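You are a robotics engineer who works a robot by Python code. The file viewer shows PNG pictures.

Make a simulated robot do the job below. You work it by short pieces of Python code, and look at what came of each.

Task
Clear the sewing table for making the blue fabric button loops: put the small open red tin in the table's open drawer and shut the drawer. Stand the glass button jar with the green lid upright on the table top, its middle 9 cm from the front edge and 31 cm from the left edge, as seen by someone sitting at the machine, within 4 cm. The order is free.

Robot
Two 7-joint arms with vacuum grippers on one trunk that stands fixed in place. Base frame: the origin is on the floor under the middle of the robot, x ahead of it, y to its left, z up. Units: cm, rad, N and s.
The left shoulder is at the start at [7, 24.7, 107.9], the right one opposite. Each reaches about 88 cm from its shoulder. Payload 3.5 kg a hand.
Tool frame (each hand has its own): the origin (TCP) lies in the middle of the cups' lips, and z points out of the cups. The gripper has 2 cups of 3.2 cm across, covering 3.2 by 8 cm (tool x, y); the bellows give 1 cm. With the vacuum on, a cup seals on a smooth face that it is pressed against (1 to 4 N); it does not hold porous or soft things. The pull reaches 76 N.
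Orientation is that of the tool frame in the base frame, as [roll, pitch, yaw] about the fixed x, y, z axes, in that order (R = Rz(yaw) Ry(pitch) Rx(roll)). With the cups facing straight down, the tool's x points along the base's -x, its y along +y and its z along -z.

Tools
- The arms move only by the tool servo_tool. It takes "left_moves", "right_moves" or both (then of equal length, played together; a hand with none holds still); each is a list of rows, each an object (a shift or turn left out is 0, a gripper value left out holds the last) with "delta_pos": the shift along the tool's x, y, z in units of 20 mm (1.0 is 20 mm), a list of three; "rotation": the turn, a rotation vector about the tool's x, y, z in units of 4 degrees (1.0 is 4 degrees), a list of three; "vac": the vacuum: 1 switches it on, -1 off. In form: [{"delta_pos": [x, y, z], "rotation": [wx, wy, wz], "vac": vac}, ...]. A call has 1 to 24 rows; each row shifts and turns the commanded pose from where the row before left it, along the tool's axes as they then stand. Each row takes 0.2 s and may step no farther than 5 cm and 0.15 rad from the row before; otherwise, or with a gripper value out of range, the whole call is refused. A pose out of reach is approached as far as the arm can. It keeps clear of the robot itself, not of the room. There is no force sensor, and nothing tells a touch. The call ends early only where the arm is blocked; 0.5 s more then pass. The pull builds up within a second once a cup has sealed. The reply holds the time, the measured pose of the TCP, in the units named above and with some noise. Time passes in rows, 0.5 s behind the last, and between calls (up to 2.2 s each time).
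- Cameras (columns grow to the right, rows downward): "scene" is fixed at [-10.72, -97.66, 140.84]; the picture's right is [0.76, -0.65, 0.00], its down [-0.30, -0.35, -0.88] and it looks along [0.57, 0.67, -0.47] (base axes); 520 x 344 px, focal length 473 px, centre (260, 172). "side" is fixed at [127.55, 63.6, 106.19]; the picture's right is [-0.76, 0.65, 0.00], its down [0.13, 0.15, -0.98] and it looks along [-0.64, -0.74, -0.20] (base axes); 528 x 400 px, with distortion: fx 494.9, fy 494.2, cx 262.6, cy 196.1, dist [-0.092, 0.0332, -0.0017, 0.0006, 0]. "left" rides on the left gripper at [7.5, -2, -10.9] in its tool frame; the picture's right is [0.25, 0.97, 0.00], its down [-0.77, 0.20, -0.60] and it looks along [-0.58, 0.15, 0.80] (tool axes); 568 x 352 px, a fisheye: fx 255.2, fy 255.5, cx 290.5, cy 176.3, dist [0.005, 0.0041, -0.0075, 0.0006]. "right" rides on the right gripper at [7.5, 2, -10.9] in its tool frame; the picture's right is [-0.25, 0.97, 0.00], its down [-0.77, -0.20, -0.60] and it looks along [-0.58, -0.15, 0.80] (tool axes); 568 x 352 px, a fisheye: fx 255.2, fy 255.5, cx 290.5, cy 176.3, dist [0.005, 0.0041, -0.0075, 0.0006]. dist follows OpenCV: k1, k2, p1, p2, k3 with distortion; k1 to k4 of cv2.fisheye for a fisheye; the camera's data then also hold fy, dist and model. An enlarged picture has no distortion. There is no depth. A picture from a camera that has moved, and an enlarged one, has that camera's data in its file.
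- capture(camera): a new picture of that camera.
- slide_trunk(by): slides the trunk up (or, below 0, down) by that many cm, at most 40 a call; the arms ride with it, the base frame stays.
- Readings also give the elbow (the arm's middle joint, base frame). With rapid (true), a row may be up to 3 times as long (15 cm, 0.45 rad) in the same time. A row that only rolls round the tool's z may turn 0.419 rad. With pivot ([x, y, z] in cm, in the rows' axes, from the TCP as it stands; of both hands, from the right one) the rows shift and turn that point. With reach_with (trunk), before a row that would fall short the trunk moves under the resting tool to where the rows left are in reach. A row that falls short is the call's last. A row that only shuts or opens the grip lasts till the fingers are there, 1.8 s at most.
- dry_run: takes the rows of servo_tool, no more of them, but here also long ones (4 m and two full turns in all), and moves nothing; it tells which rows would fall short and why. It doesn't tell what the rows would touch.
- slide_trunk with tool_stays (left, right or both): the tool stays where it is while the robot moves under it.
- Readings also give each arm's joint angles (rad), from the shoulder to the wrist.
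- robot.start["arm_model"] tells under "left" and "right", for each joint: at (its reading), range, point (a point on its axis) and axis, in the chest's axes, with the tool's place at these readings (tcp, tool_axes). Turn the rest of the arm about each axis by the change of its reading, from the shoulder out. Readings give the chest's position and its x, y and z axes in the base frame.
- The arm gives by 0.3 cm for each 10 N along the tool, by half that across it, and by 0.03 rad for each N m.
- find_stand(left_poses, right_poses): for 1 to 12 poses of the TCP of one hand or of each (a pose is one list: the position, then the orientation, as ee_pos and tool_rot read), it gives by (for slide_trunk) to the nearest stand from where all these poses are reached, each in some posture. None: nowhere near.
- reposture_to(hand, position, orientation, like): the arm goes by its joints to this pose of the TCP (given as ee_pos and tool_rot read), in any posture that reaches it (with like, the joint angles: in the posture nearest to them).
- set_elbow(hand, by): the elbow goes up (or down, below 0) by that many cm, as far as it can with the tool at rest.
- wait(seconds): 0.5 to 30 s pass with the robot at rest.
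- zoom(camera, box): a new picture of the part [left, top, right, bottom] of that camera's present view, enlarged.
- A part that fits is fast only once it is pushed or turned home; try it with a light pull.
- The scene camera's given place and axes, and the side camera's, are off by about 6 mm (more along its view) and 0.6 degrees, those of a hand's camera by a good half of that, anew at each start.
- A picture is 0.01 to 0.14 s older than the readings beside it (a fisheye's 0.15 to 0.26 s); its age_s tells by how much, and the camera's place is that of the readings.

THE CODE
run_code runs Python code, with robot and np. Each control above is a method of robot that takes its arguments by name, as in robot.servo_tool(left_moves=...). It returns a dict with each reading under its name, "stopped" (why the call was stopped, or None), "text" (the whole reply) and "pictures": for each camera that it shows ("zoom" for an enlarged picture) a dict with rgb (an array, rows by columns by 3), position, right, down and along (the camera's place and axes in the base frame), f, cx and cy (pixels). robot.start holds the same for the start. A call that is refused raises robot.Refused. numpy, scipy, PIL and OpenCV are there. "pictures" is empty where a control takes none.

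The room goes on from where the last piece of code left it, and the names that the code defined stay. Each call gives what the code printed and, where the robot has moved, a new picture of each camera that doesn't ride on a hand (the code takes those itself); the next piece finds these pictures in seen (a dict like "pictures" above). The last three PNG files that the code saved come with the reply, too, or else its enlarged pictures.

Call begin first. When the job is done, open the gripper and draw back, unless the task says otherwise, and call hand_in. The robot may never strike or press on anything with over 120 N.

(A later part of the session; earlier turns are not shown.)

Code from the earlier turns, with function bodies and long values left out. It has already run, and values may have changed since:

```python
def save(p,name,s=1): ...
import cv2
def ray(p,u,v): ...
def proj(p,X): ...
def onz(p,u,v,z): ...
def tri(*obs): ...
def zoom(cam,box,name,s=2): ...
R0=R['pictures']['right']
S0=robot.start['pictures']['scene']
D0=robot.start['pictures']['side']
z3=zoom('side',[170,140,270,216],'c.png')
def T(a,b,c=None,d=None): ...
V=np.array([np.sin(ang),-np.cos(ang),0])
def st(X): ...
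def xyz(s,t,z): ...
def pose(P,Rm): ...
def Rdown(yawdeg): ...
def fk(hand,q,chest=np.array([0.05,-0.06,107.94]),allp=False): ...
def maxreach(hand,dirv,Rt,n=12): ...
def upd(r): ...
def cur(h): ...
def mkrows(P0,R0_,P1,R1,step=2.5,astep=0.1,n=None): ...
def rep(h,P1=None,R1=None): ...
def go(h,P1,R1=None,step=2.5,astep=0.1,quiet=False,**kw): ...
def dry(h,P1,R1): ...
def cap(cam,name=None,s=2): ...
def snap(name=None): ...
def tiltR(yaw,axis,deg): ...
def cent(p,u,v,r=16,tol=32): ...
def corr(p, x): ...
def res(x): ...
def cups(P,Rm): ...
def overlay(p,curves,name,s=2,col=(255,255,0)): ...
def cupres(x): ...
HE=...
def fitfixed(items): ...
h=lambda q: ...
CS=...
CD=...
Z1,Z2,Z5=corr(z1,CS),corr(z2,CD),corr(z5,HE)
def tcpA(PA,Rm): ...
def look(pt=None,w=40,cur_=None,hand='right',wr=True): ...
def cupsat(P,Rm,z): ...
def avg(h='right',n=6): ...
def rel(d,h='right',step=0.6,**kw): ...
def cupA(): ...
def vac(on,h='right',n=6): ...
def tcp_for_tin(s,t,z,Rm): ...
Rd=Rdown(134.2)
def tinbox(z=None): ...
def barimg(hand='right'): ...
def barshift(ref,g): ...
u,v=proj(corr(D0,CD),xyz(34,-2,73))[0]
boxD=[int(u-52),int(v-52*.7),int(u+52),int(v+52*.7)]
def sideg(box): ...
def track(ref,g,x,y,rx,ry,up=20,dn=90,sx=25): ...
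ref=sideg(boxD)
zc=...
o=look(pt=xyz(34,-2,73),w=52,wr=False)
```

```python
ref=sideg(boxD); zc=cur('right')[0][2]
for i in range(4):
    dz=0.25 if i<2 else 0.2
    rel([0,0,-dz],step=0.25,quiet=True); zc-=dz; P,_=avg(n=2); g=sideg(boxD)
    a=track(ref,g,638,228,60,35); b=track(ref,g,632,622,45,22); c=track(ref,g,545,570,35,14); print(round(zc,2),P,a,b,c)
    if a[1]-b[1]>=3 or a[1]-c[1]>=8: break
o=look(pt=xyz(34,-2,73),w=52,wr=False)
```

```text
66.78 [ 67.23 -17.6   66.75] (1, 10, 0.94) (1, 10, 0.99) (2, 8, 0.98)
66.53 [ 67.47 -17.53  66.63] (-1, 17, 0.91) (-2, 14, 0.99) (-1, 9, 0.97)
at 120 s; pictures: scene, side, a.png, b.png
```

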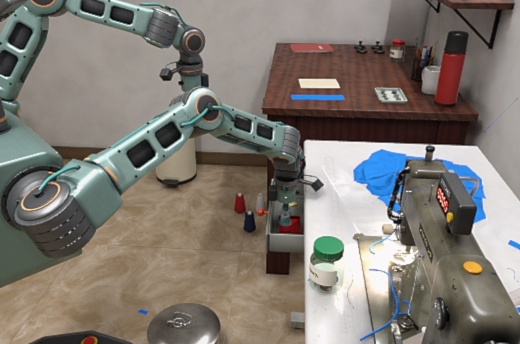

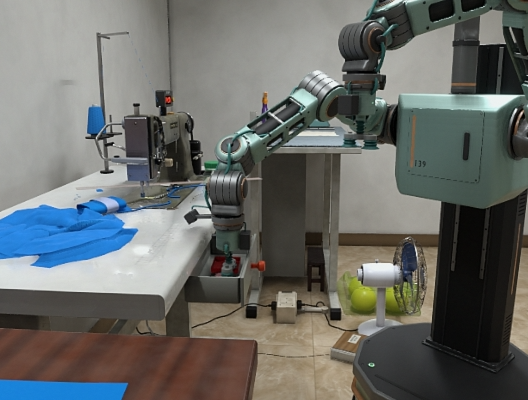

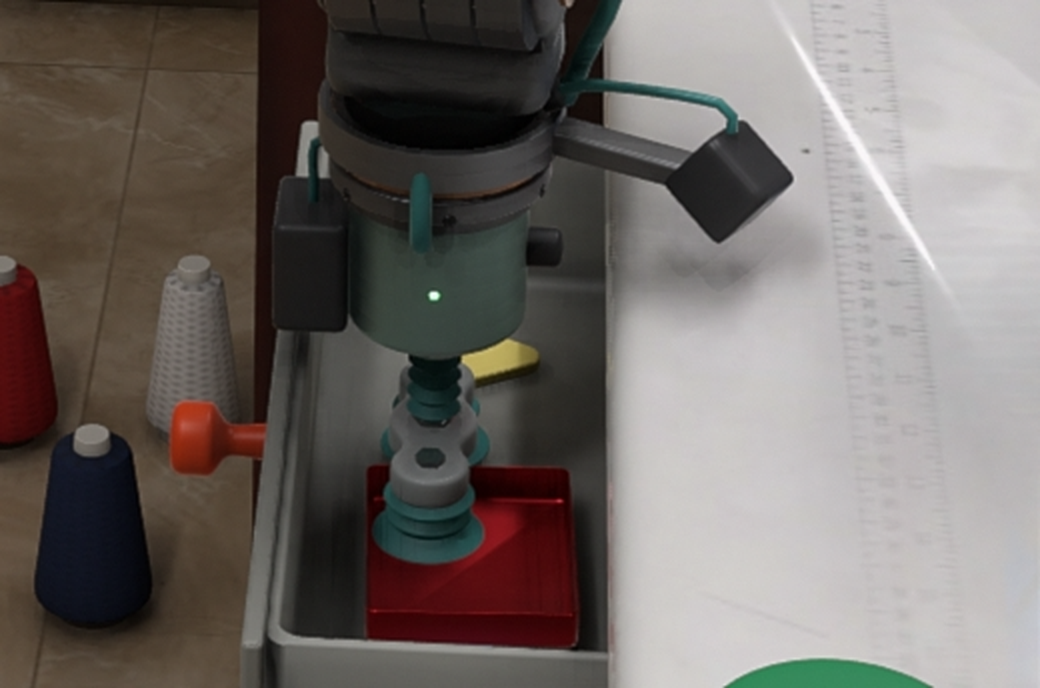

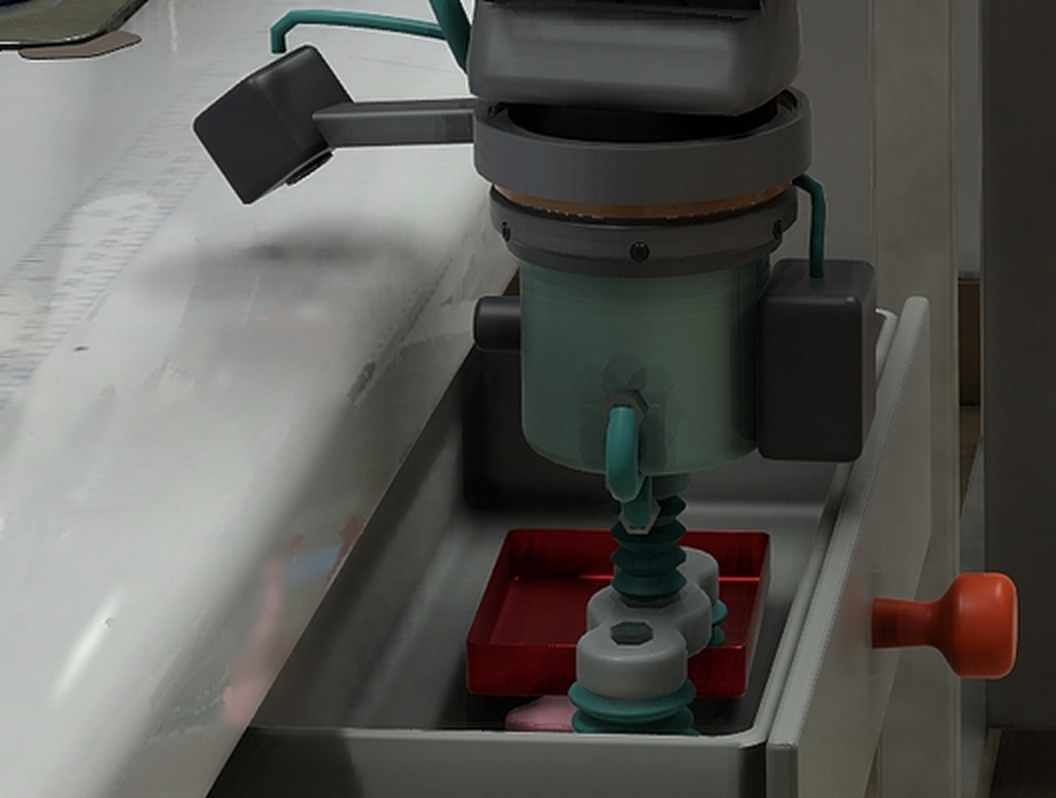

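```python
vac(False,n=8)
rel([0,0,0.4],step=0.2)
rel(np.array([0,0,1.8])+V*0.1,step=0.25)
o=look(pt=xyz(34,-2,71),w=42,wr=False)
```

```text
right pos [ 67.36 -17.63  66.79] st [32.29 -4.59 66.79] err [-0.15 -0.12 -0.22] aerr 0.1 q [ 1.89 -0.27 -0.43  1.05 -0.68 -0.73 -1.73] chest 95.72 stopped None
right pos [ 67.55 -17.51  68.67] st [32.07 -4.54 68.67] err [0.12 0.19 0.08] aerr 0.0 q [ 1.93 -0.27 -0.43  1.07 -0.7  -0.76 -1.72] chest 95.72 stopped None
at 126 s; pictures: scene, side, a.png, b.png
```

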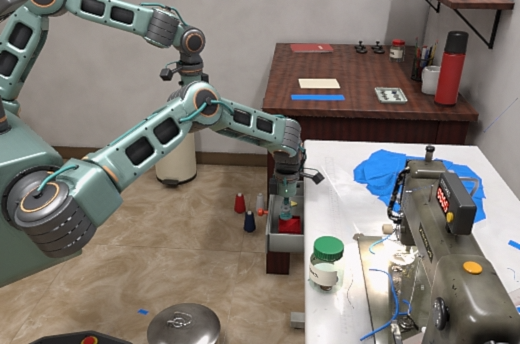

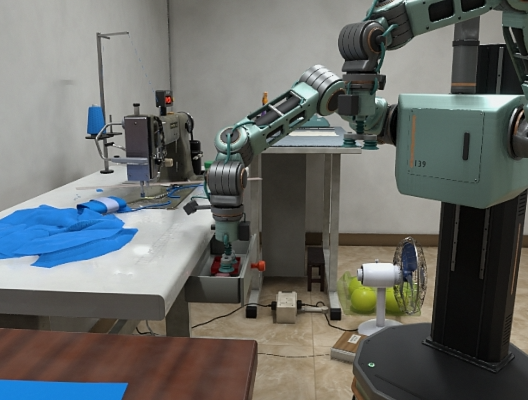

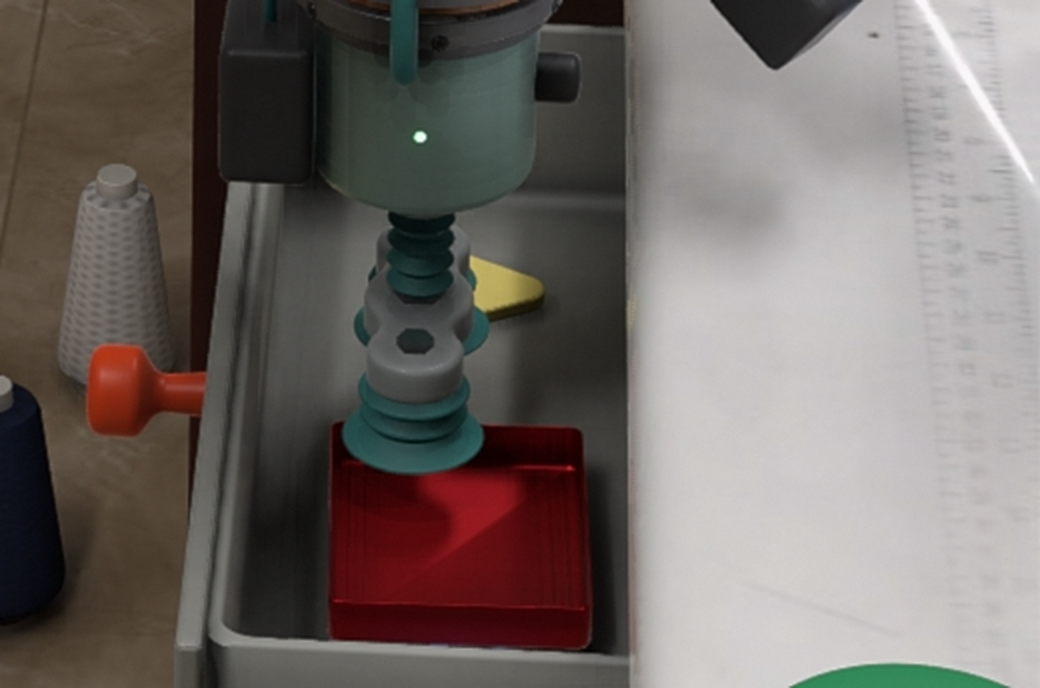

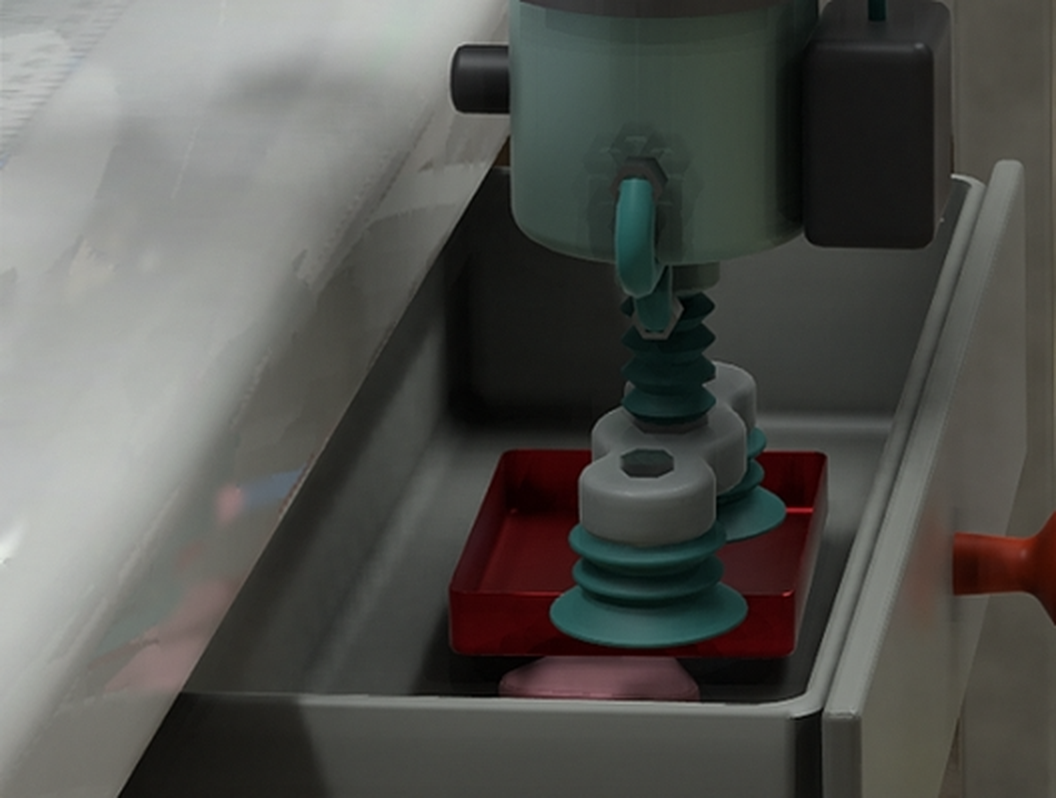

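```python
rel(np.array([0,0,9])-V*0.4,step=1.2)
go('right',xyz(36,-5,93),Rdown(110),step=2)
upd(robot.wait(seconds=0.5)); Vd=corr(cap('right','a.png'),HE)
Sc,Dc,Rc=corr(S0,CS),corr(D0,CD),corr(R0,HE)
print('lid',st(tri((Rc,458/2,175/2),(Sc,328.5,245),(corr(z3,CD),*h((473,234))))[0]))
print('counter yellow btn',tri((Rc,93/2,410/2),(Sc,450,217)), st(tri((Rc,93/2,410/2),(Sc,450,217))[0]))
print('orange cap',st(tri((Rc,80/2,355/2),(Sc,472,267))[0]))
print('lever tip',st(tri((Rc,128/2,150/2),(corr(z3,CD),*h((345,150))))[0]))
for q in [(882,100),(885,192),(1000,260)]: print('cloth',st(onz(Z1,*h(q),76)))
upd(robot.slide_trunk(by=6)); rep('right')
go('right',xyz(58,-3,96),Rdown(60),step=2)
upd(robot.wait(seconds=0.5)); Vj=corr(cap('right','b.png'),HE)
```

```text
right pos [ 67.17 -17.57  77.67] st [32.38 -4.77 77.67] err [-0.1  -0.33  0.02] aerr 0.2 q [ 2.1  -0.26 -0.4   1.11 -0.78 -0.87 -1.68] chest 95.72 stopped None
right pos [ 64.53 -19.98  93.06] st [35.95 -4.93 93.06] err [ 0.08 -0.01  0.06] aerr 0.3 q [ 2.39 -0.13 -0.25  1.15 -0.75 -1.17 -1.31] chest 95.72 stopped None
lid [69.39  4.14 85.49]
counter yellow btn (array([ 47.29, -71.95, 102.68]), [0.19, 0.19]) [ 84.93  19.54 102.68]
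orange cap [90.46 21.81 98.24]
lever tip [97.92 13.61 84.33]
cloth [19.76 14.56 76.  ]
cloth [25.75 14.05 76.  ]
cloth [29.67 16.95 76.  ]
right pos [ 64.62 -19.98  98.8 ] st [35.88 -4.87 98.8 ] q [ 2.39 -0.13 -0.24  1.15 -0.74 -1.17 -1.31] chest 101.83 stopped None
right pos [ 50.17 -36.9   96.31] st [58.07 -3.16 96.31] err [-0.16  0.07  0.31] aerr 0.3 q [ 2.65 -0.11 -0.58  1.82 -0.56 -0.87 -1.09] chest 101.83 stopped None
at 135 s; pictures: scene, side, a.png, b.png
```

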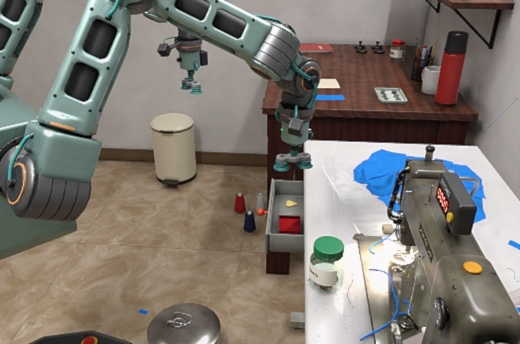

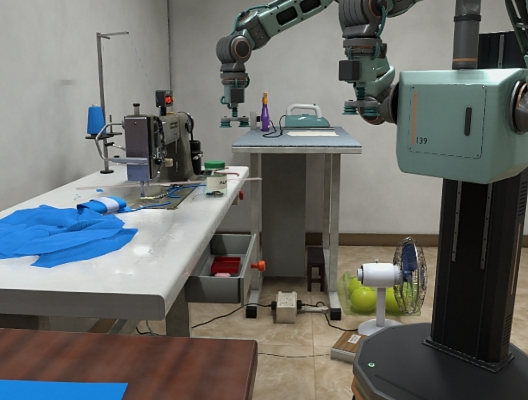

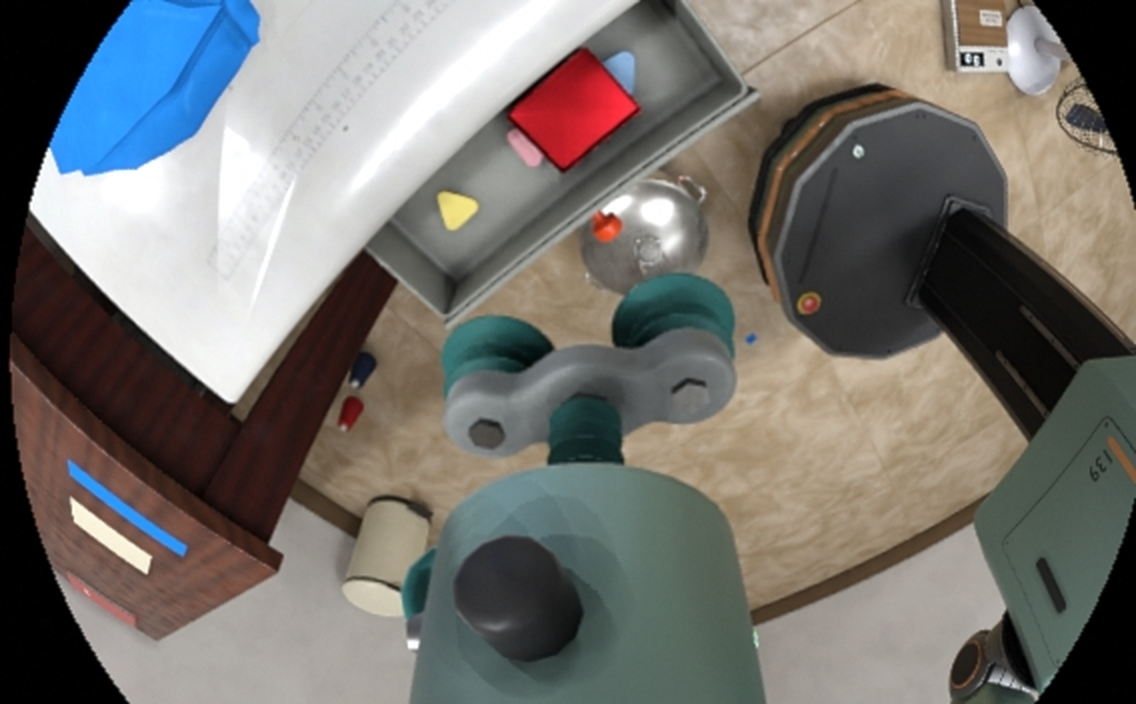

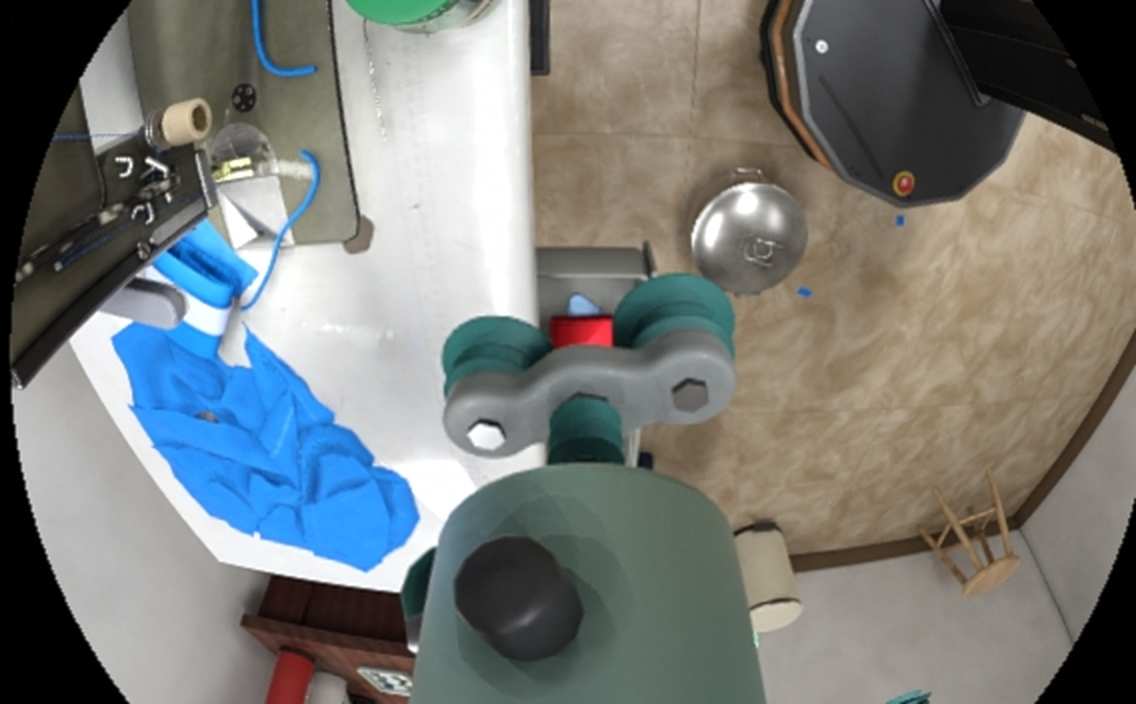

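```python
Rj=Rdown(60)
def tcpB(PB,Rm): return np.array(PB,float)-Rm@np.array([0,-2.4,0])
def cupB():
    P,Rm=cur('right'); return P+Rm@np.array([0,-2.4,0])
lid=xyz(69.39,4.14,85.49)
go('right',tcpB(lid+[0,0,9],Rj),Rj,step=2)
go('right',tcpB(lid+[0,0,4],Rj),Rj,step=1); avg(n=3)
def circ(c,r): a=np.linspace(0,2*np.pi,60); return np.array(c)+np.c_[r*np.cos(a),r*np.sin(a),0*a]
o=look(pt=lid+[0,0,-1],w=50,cur_=[circ(lid,2.75),circ(np.r_[cupB()[:2],lid[2]],1.6)])
```

```text
right pos [ 45.12 -48.83  94.58] st [70.08  1.68 94.58] err [-0.15  0.04  0.09] aerr 0.3 q [ 2.6   0.04 -0.82  1.83 -0.55 -0.83 -1.38] chest 101.83 stopped None
right pos [ 45.38 -48.99  89.34] st [70.01  1.98 89.34] err [ 0.11 -0.12 -0.15] aerr 0.2 q [ 2.51  0.07 -0.8   1.86 -0.53 -0.69 -1.4 ] chest 101.83 stopped None
at 141 s; pictures: scene, side, a.png, b.png, c.png
```

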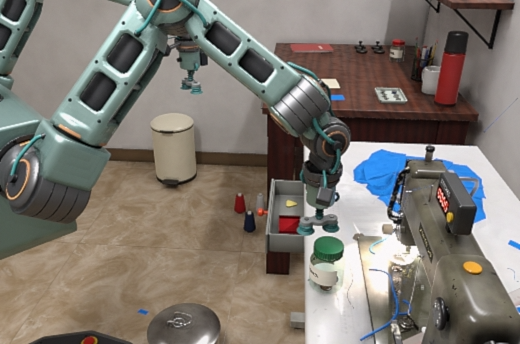

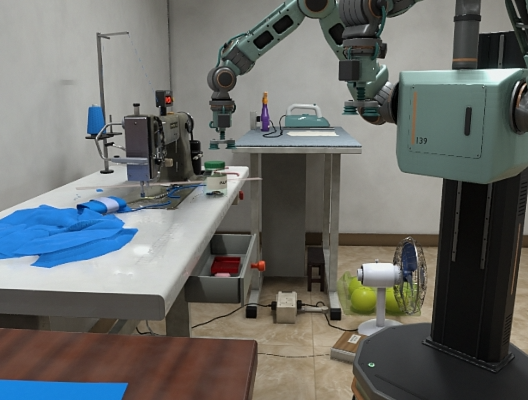

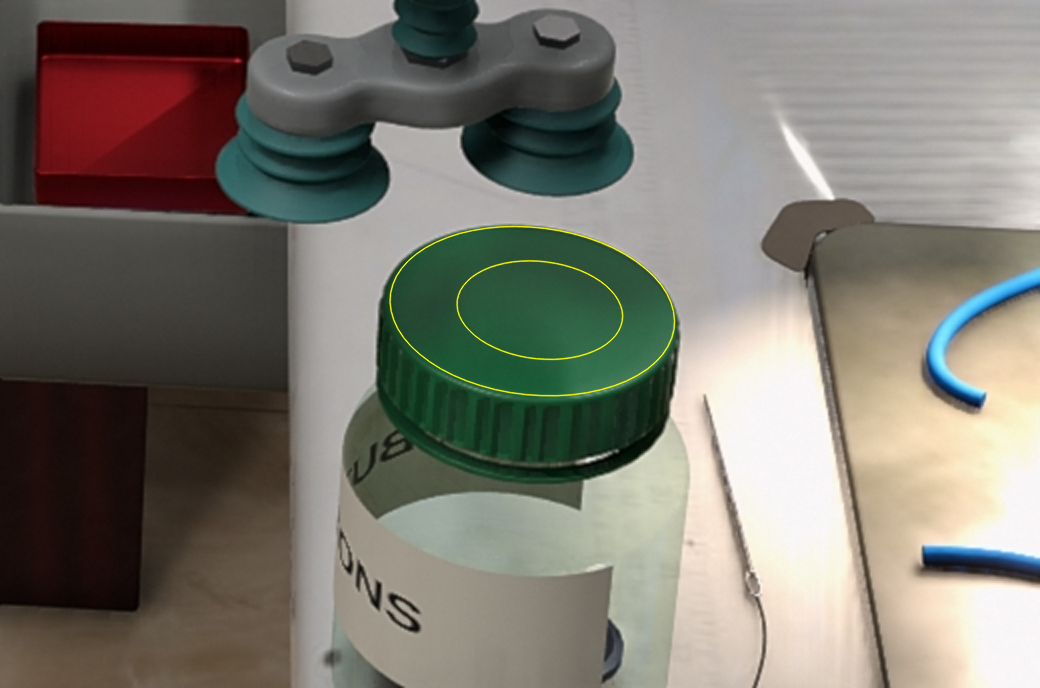

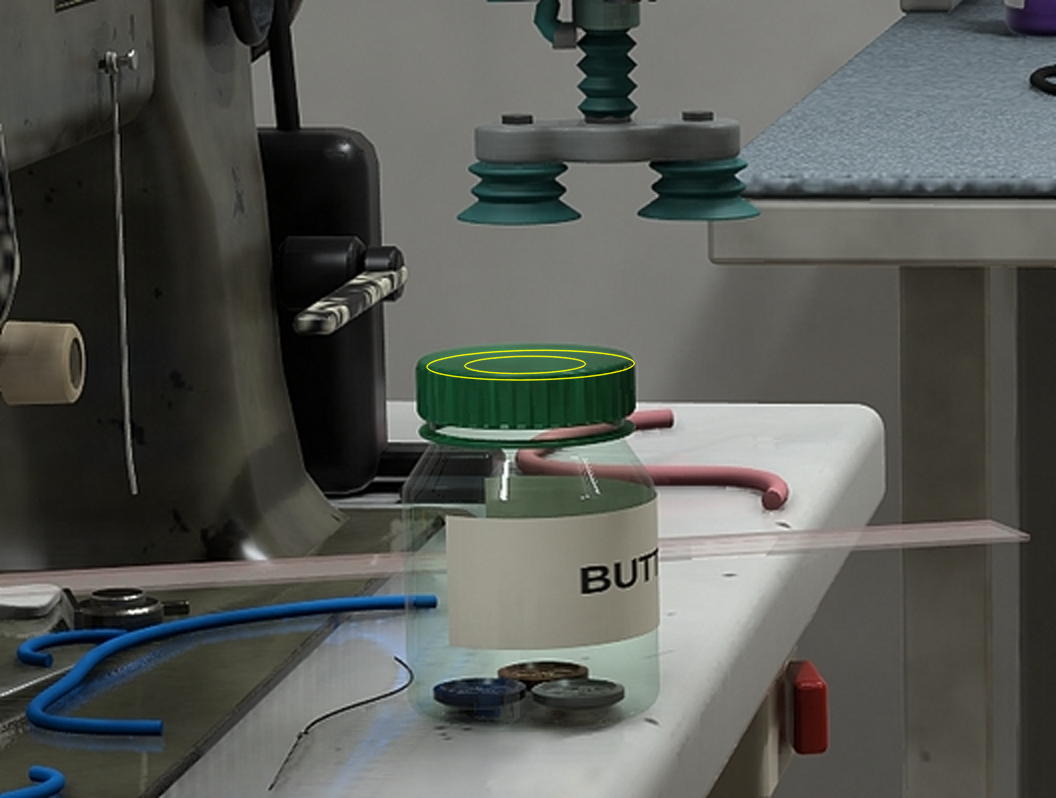

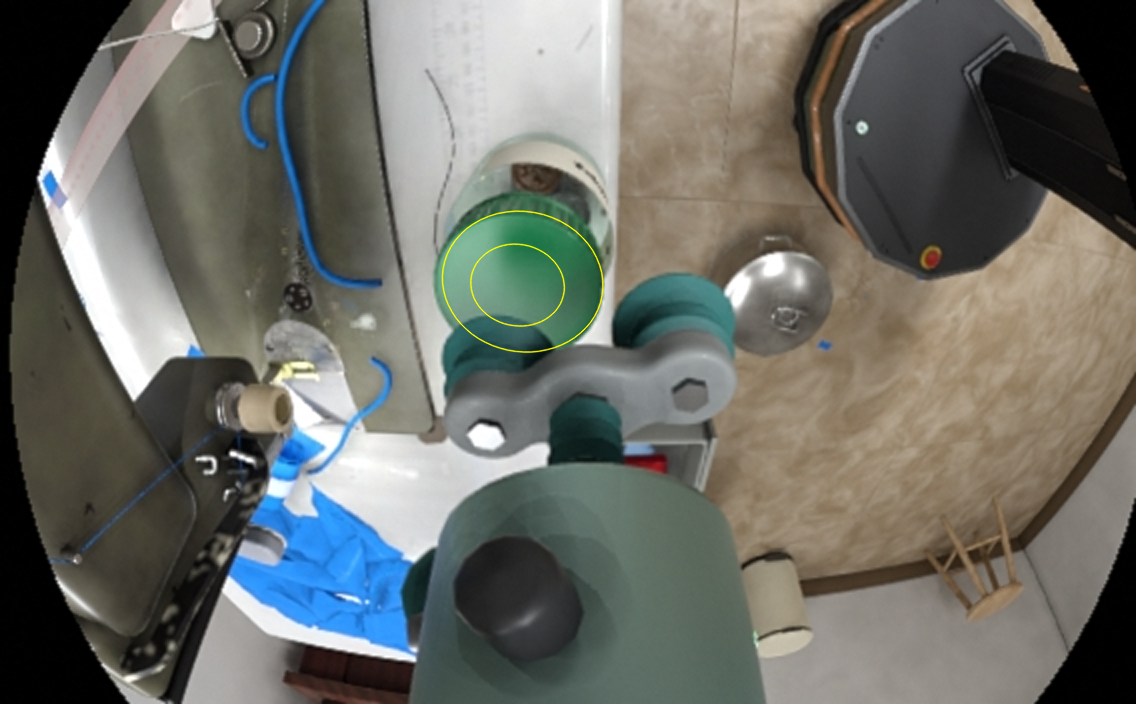

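```python
tgt=xyz(69.45,4.1,85.5)
go('right',tcpB(tgt+[0,0,1.2],Rj),Rj,step=0.8); avg(n=3)
ref=barimg()
go('right',tcpB(tgt+[0,0,0.3],Rj),Rj,step=0.3); avg(n=2); zc=cupB()[2]
for i in range(5):
    rel([0,0,-0.25],step=0.25,quiet=True); zc-=0.25; avg(n=2); s=barshift(ref,barimg()); print(round(zc,2),cupB(),s)
    if s[0][0]>=5: break
vac(True,n=8); avg(n=2); print(cupB(),barshift(ref,barimg())); refbar=ref
o=look(pt=lid+[0,0,-2.5],w=52)
```

```text
right pos [ 45.24 -48.83  86.87] st [70.    1.77 86.87] err [0.04 0.06 0.17] aerr 0.4 q [ 2.46  0.07 -0.79  1.88 -0.52 -0.64 -1.41] chest 101.83 stopped None
right pos [ 45.23 -48.91  85.65] st [70.06  1.82 85.65] err [ 0.03 -0.02 -0.15] aerr 0.1 q [ 2.44  0.09 -0.78  1.88 -0.52 -0.61 -1.42] chest 101.83 stopped None
85.49 [ 47.23 -50.04  85.46] [(2.5, 0.99), (2.0, 0.99)]
85.24 [ 47.36 -49.98  85.18] [(6.25, 0.99), (3.75, 0.99)]
[ 47.37 -49.97  85.21] [(6.0, 0.99), (4.25, 0.99)]
at 152 s; pictures: scene, side, a.png, b.png, c.png
```

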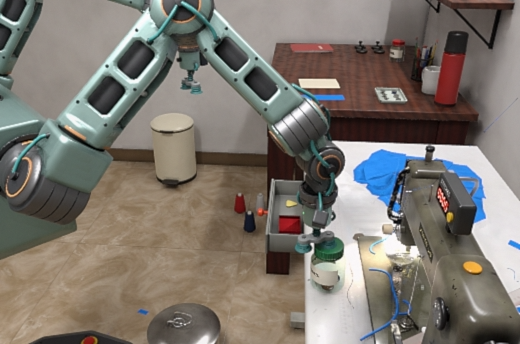

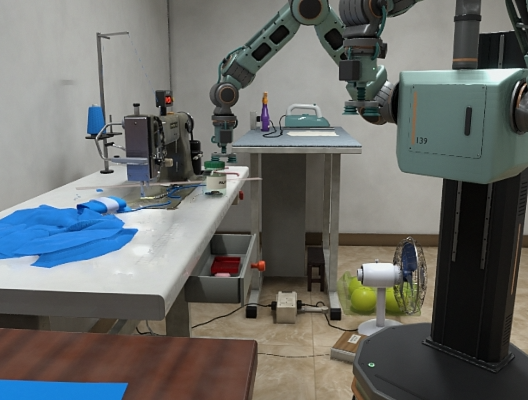

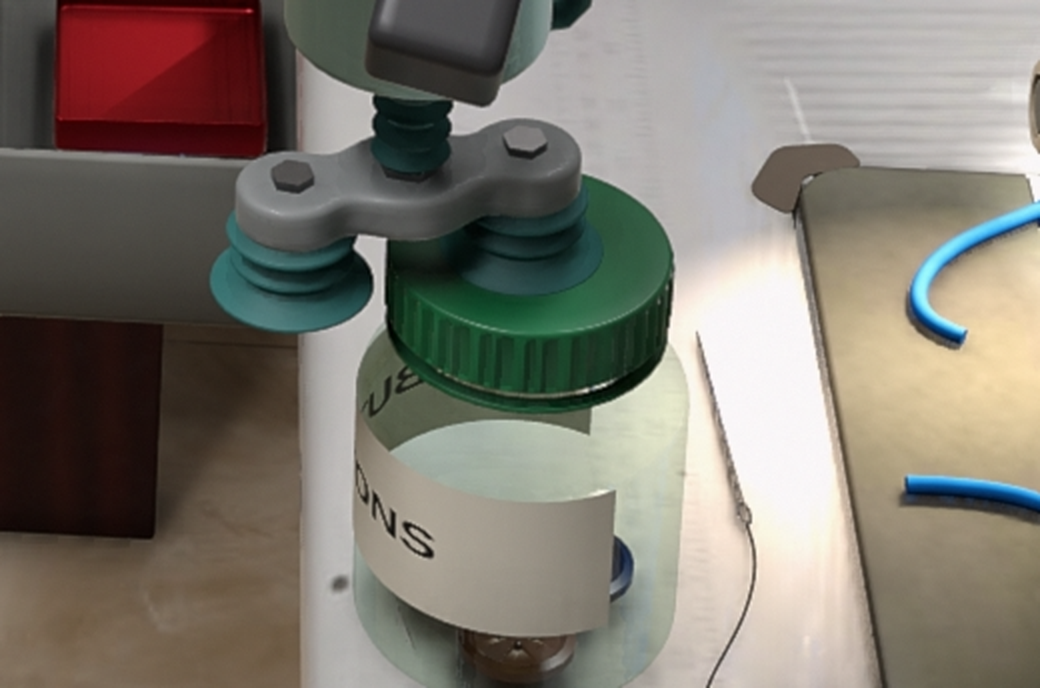

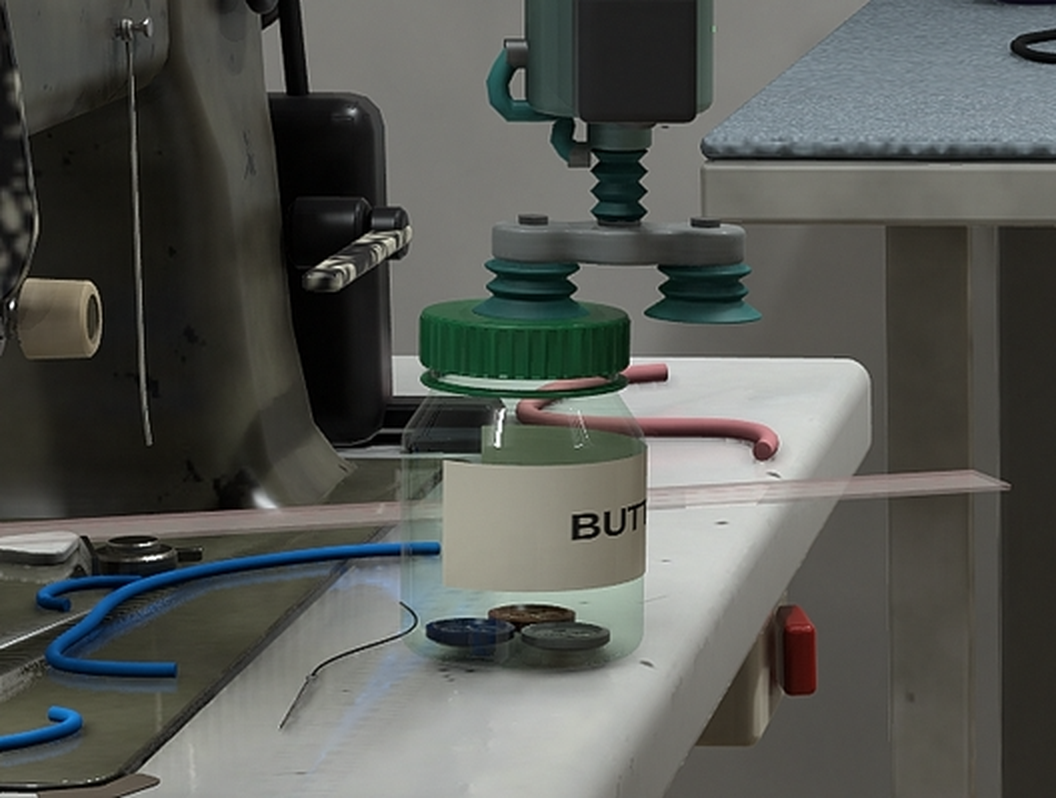

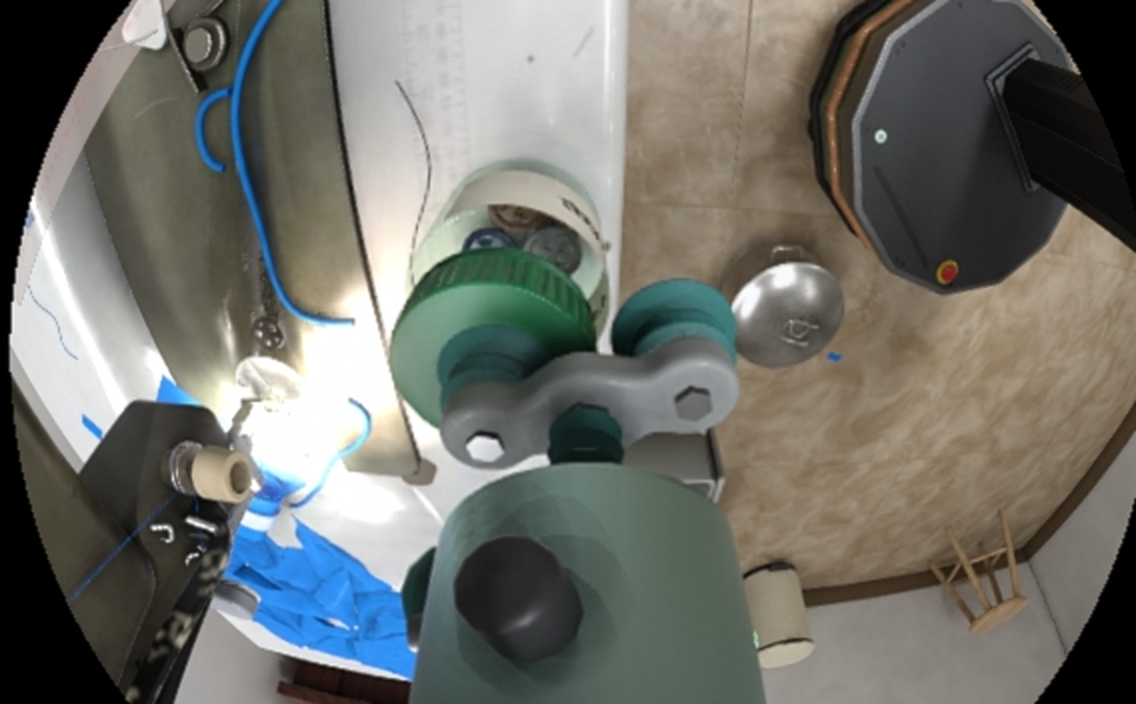

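```python
rel([0,0,1.1],step=0.15); avg(n=2); print(cupB(),barshift(refbar,barimg()))
o=look(pt=lid+[0,0,-2.5],w=52)
```

```text
right pos [ 45.23 -48.9   86.35] st [70.06  1.81 86.35] err [-0.06 -0.13  0.1 ] aerr 0.9 q [ 2.46  0.08 -0.79  1.89 -0.52 -0.61 -1.42] chest 101.93 stopped None
[ 47.3  -50.05  86.36] [(4.75, 0.99), (3.0, 0.99)]
at 156 s; pictures: scene, side, a.png, b.png, c.png
```

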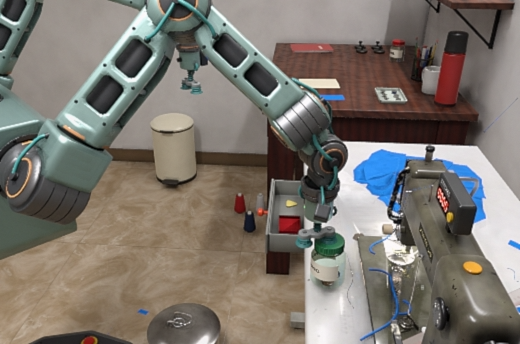

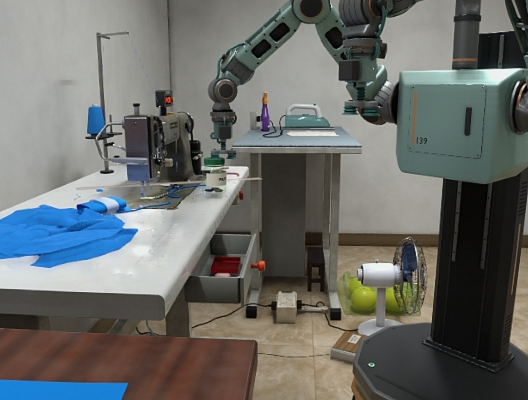

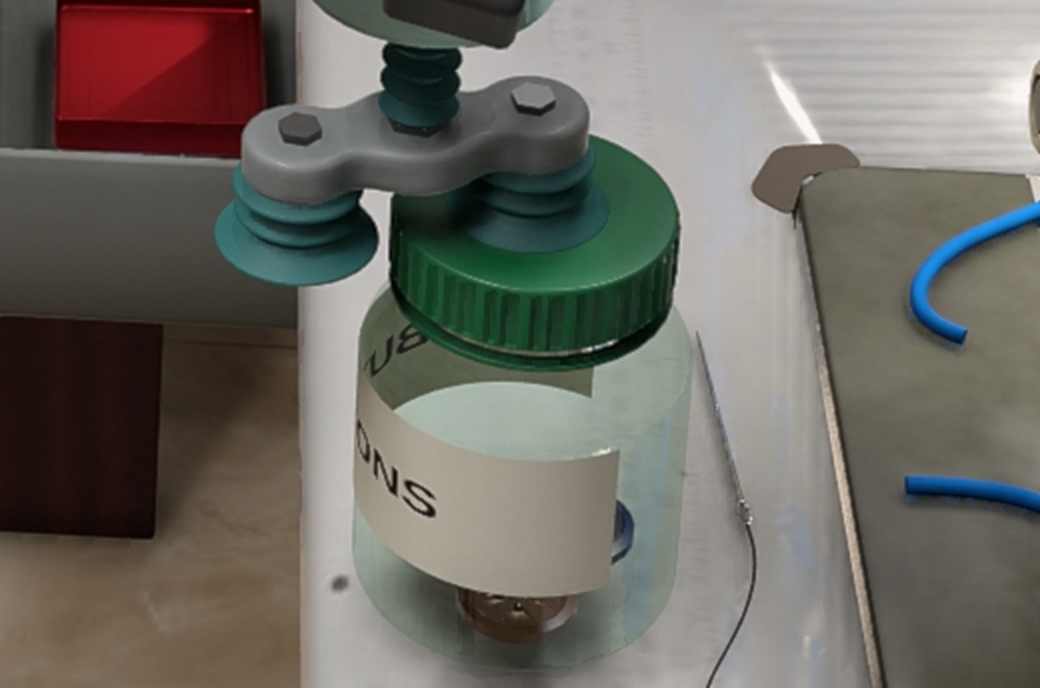

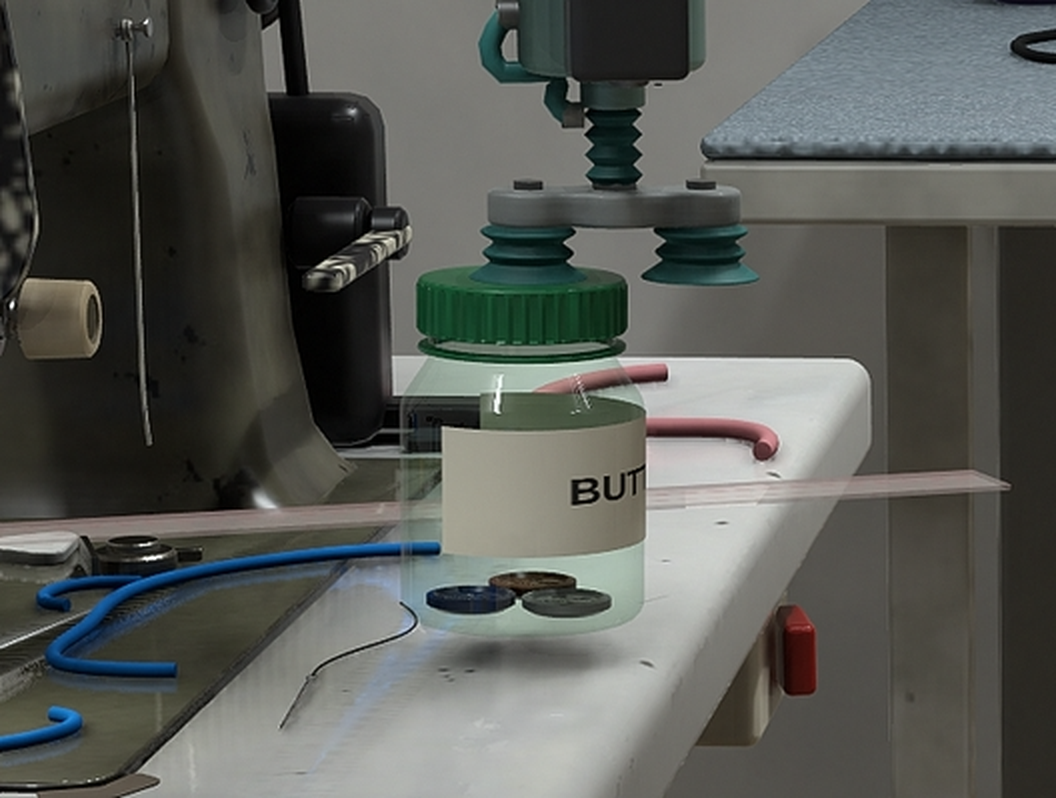

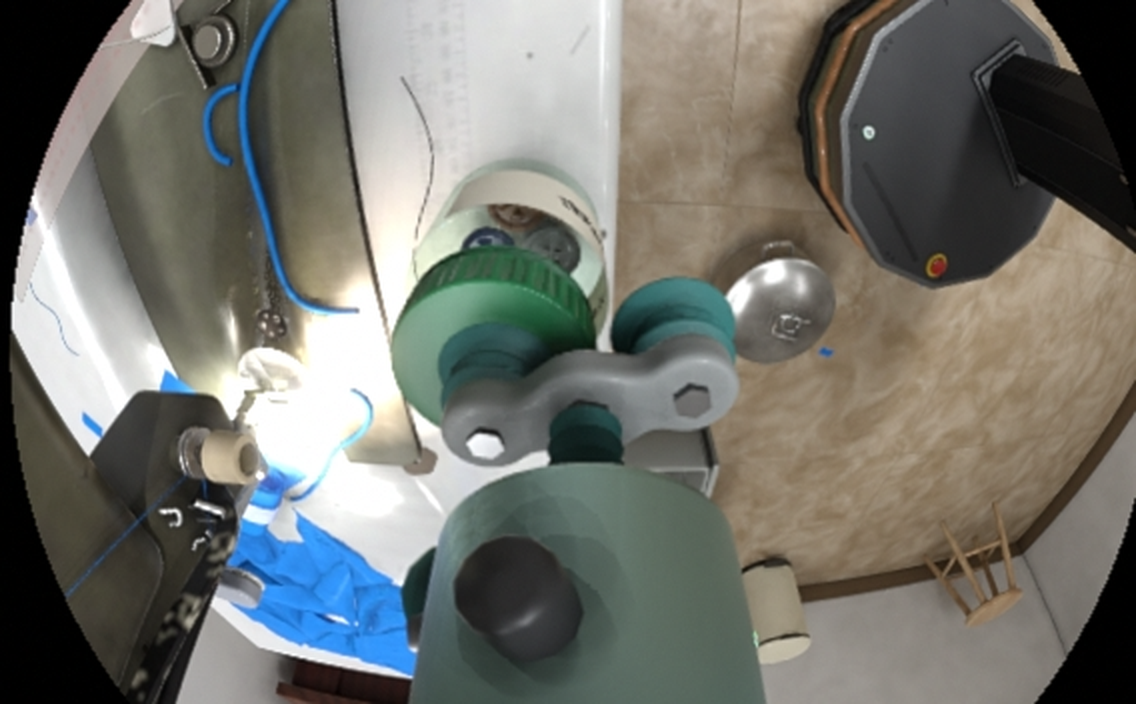

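```python
rel([0,0,1.8],step=0.4)
go('right',tcpB(xyz(55,4.5,88.2),Rdown(70)),Rdown(70),step=1.0,astep=0.04)
go('right',tcpB(xyz(38,5.5,88.2),Rdown(88)),Rdown(88),step=1.0,astep=0.04)
upd(robot.slide_trunk(by=3,tool_stays='right')); rep('right')
goal=xyz(30.4,9.2,88); print(goal)
for back in (0,0.5,1,1.5):
    for tl in (0,2):
        Rg=tiltR(88,[0,-1,0],tl); print(back,tl,end=' '); dry('right',tcpB(goal-[back,0,0],Rg),Rg)
o=look(pt=xyz(34,7,82),w=60)
```

```text
right pos [ 45.25 -48.9   88.16] st [70.04  1.82 88.16] err [ 0.02 -0.04 -0.06] aerr 0.0 q [ 2.49  0.07 -0.8   1.88 -0.53 -0.66 -1.42] chest 101.93 stopped None
right pos [ 55.45 -39.24  88.11] st [56.    2.23 88.11] err [-0.06  0.07 -0.09] aerr 0.2 q [ 2.4  -0.02 -0.56  1.65 -0.54 -0.76 -1.25] chest 101.93 stopped None
right pos [ 68.14 -28.73  88.16] st [39.6   3.8  88.16] err [ 0.07 -0.01 -0.04] aerr 0.4 q [ 2.16 -0.03 -0.32  1.08 -0.57 -1.04 -1.2 ] chest 101.93 stopped None
right pos [ 68.13 -28.72  88.07] st [39.6   3.78 88.07] q [ 2.12 -0.04 -0.34  1.1  -0.56 -0.98 -1.21] chest 104.6 stopped None
[ 78.46 -26.03  88.  ]
0 0 every row is in reach
0 2 every row is in reach
0.5 0 every row is in reach
0.5 2 every row is in reach
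1 0 every row is in reach
1 2 every row is in reach
1.5 0 every row is in reach
1.5 2 every row is in reach
at 167 s; pictures: scene, side, a.png, b.png, c.png
```

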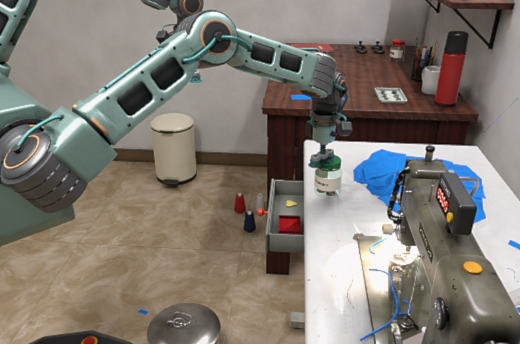

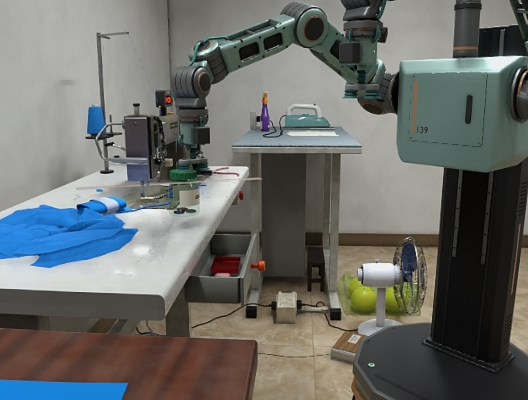

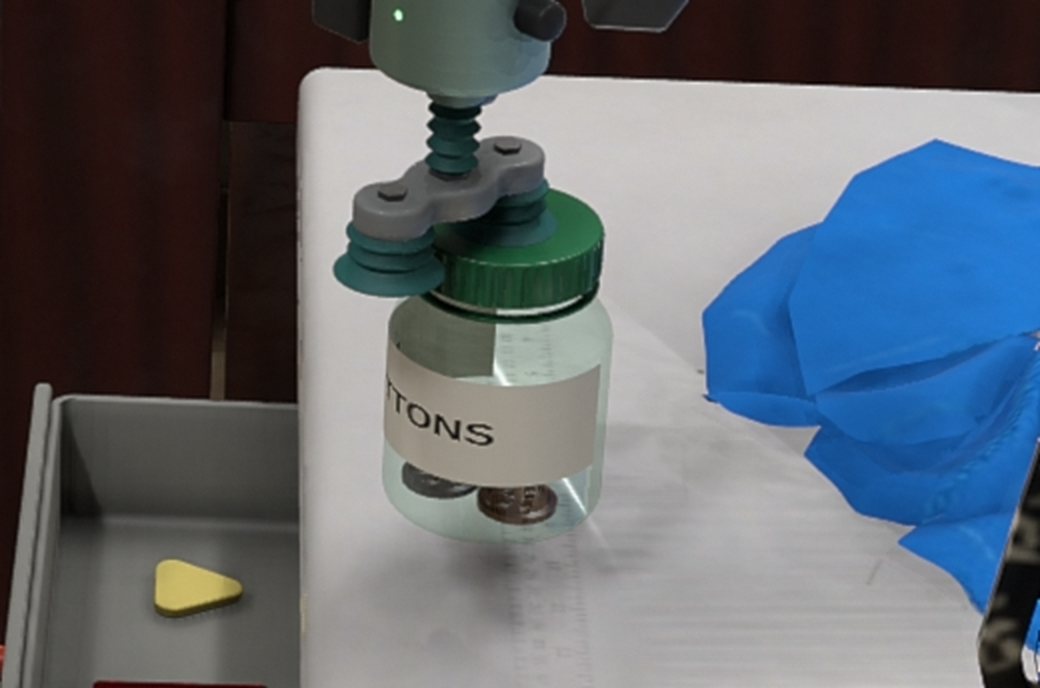

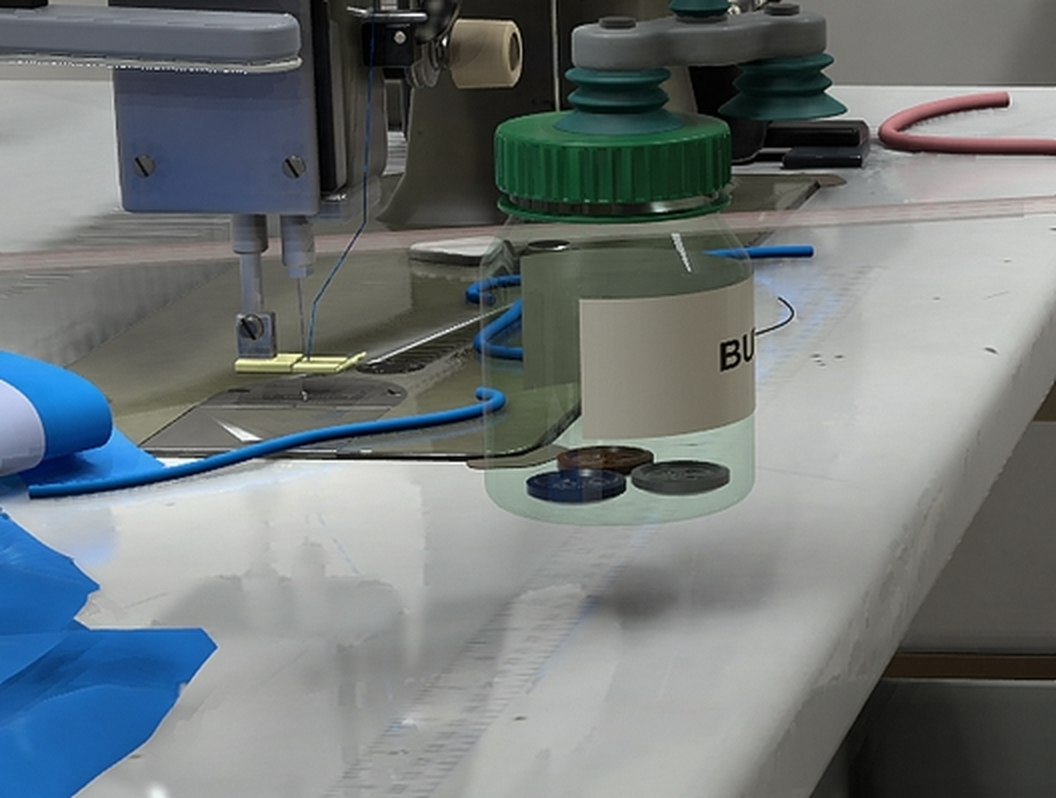

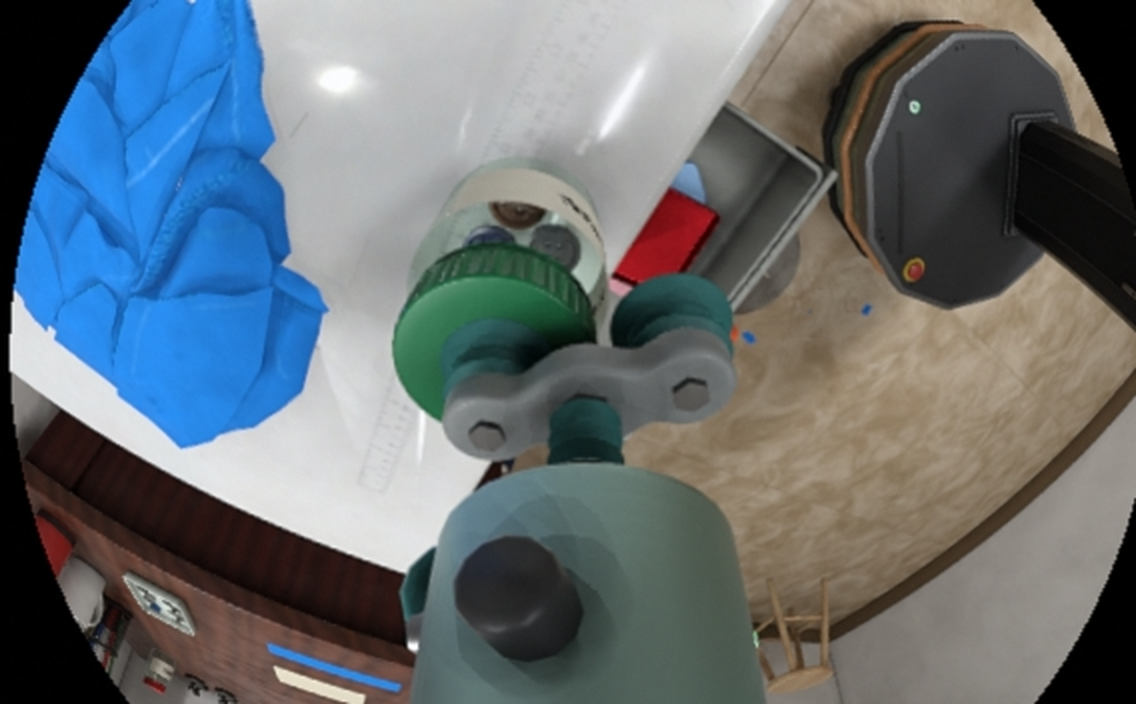

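```python
Rg=tiltR(88,[0,-1,0],1.5); gB=goal-[0.4,0,0]
go('right',tcpB(gB,Rg),Rg,step=0.7,astep=0.03); avg(n=3); print(cupB(),st(cupB()))
go('right',tcpB([gB[0],gB[1],86.2],Rg),Rg,step=0.4); avg(n=3); print(cupB(),st(cupB()))
ref=barimg(); print(barshift(refbar,ref))
o=look(pt=xyz(30.4,9,81),w=56,cur_=[circ(xyz(30.4,9.2,75.8),3.35),circ(xyz(30.4,9.2,85.6),2.9)])
```

```text
right pos [ 76.08 -26.02  87.97] st [32.07  7.51 87.97] err [ 0.42 -0.08  0.03] aerr 0.3 q [ 1.78  0.05 -0.07  0.36 -0.36 -1.39 -1.24] chest 104.6 stopped None
[ 78.48 -26.13  88.06] [30.45  9.29 88.06]
right pos [ 75.2  -25.81  86.1 ] st [32.55  6.74 86.1 ] err [-0.46  0.13 -0.04] aerr 0.1 q [ 1.83  0.04 -0.13  0.51 -0.43 -1.26 -1.19] chest 104.6 stopped None
[ 77.62 -25.89  86.12] [30.9   8.51 86.12]
[(14.0, 0.58), (-2.0, 0.89)]
at 175 s; pictures: scene, side, a.png, b.png, c.png
```

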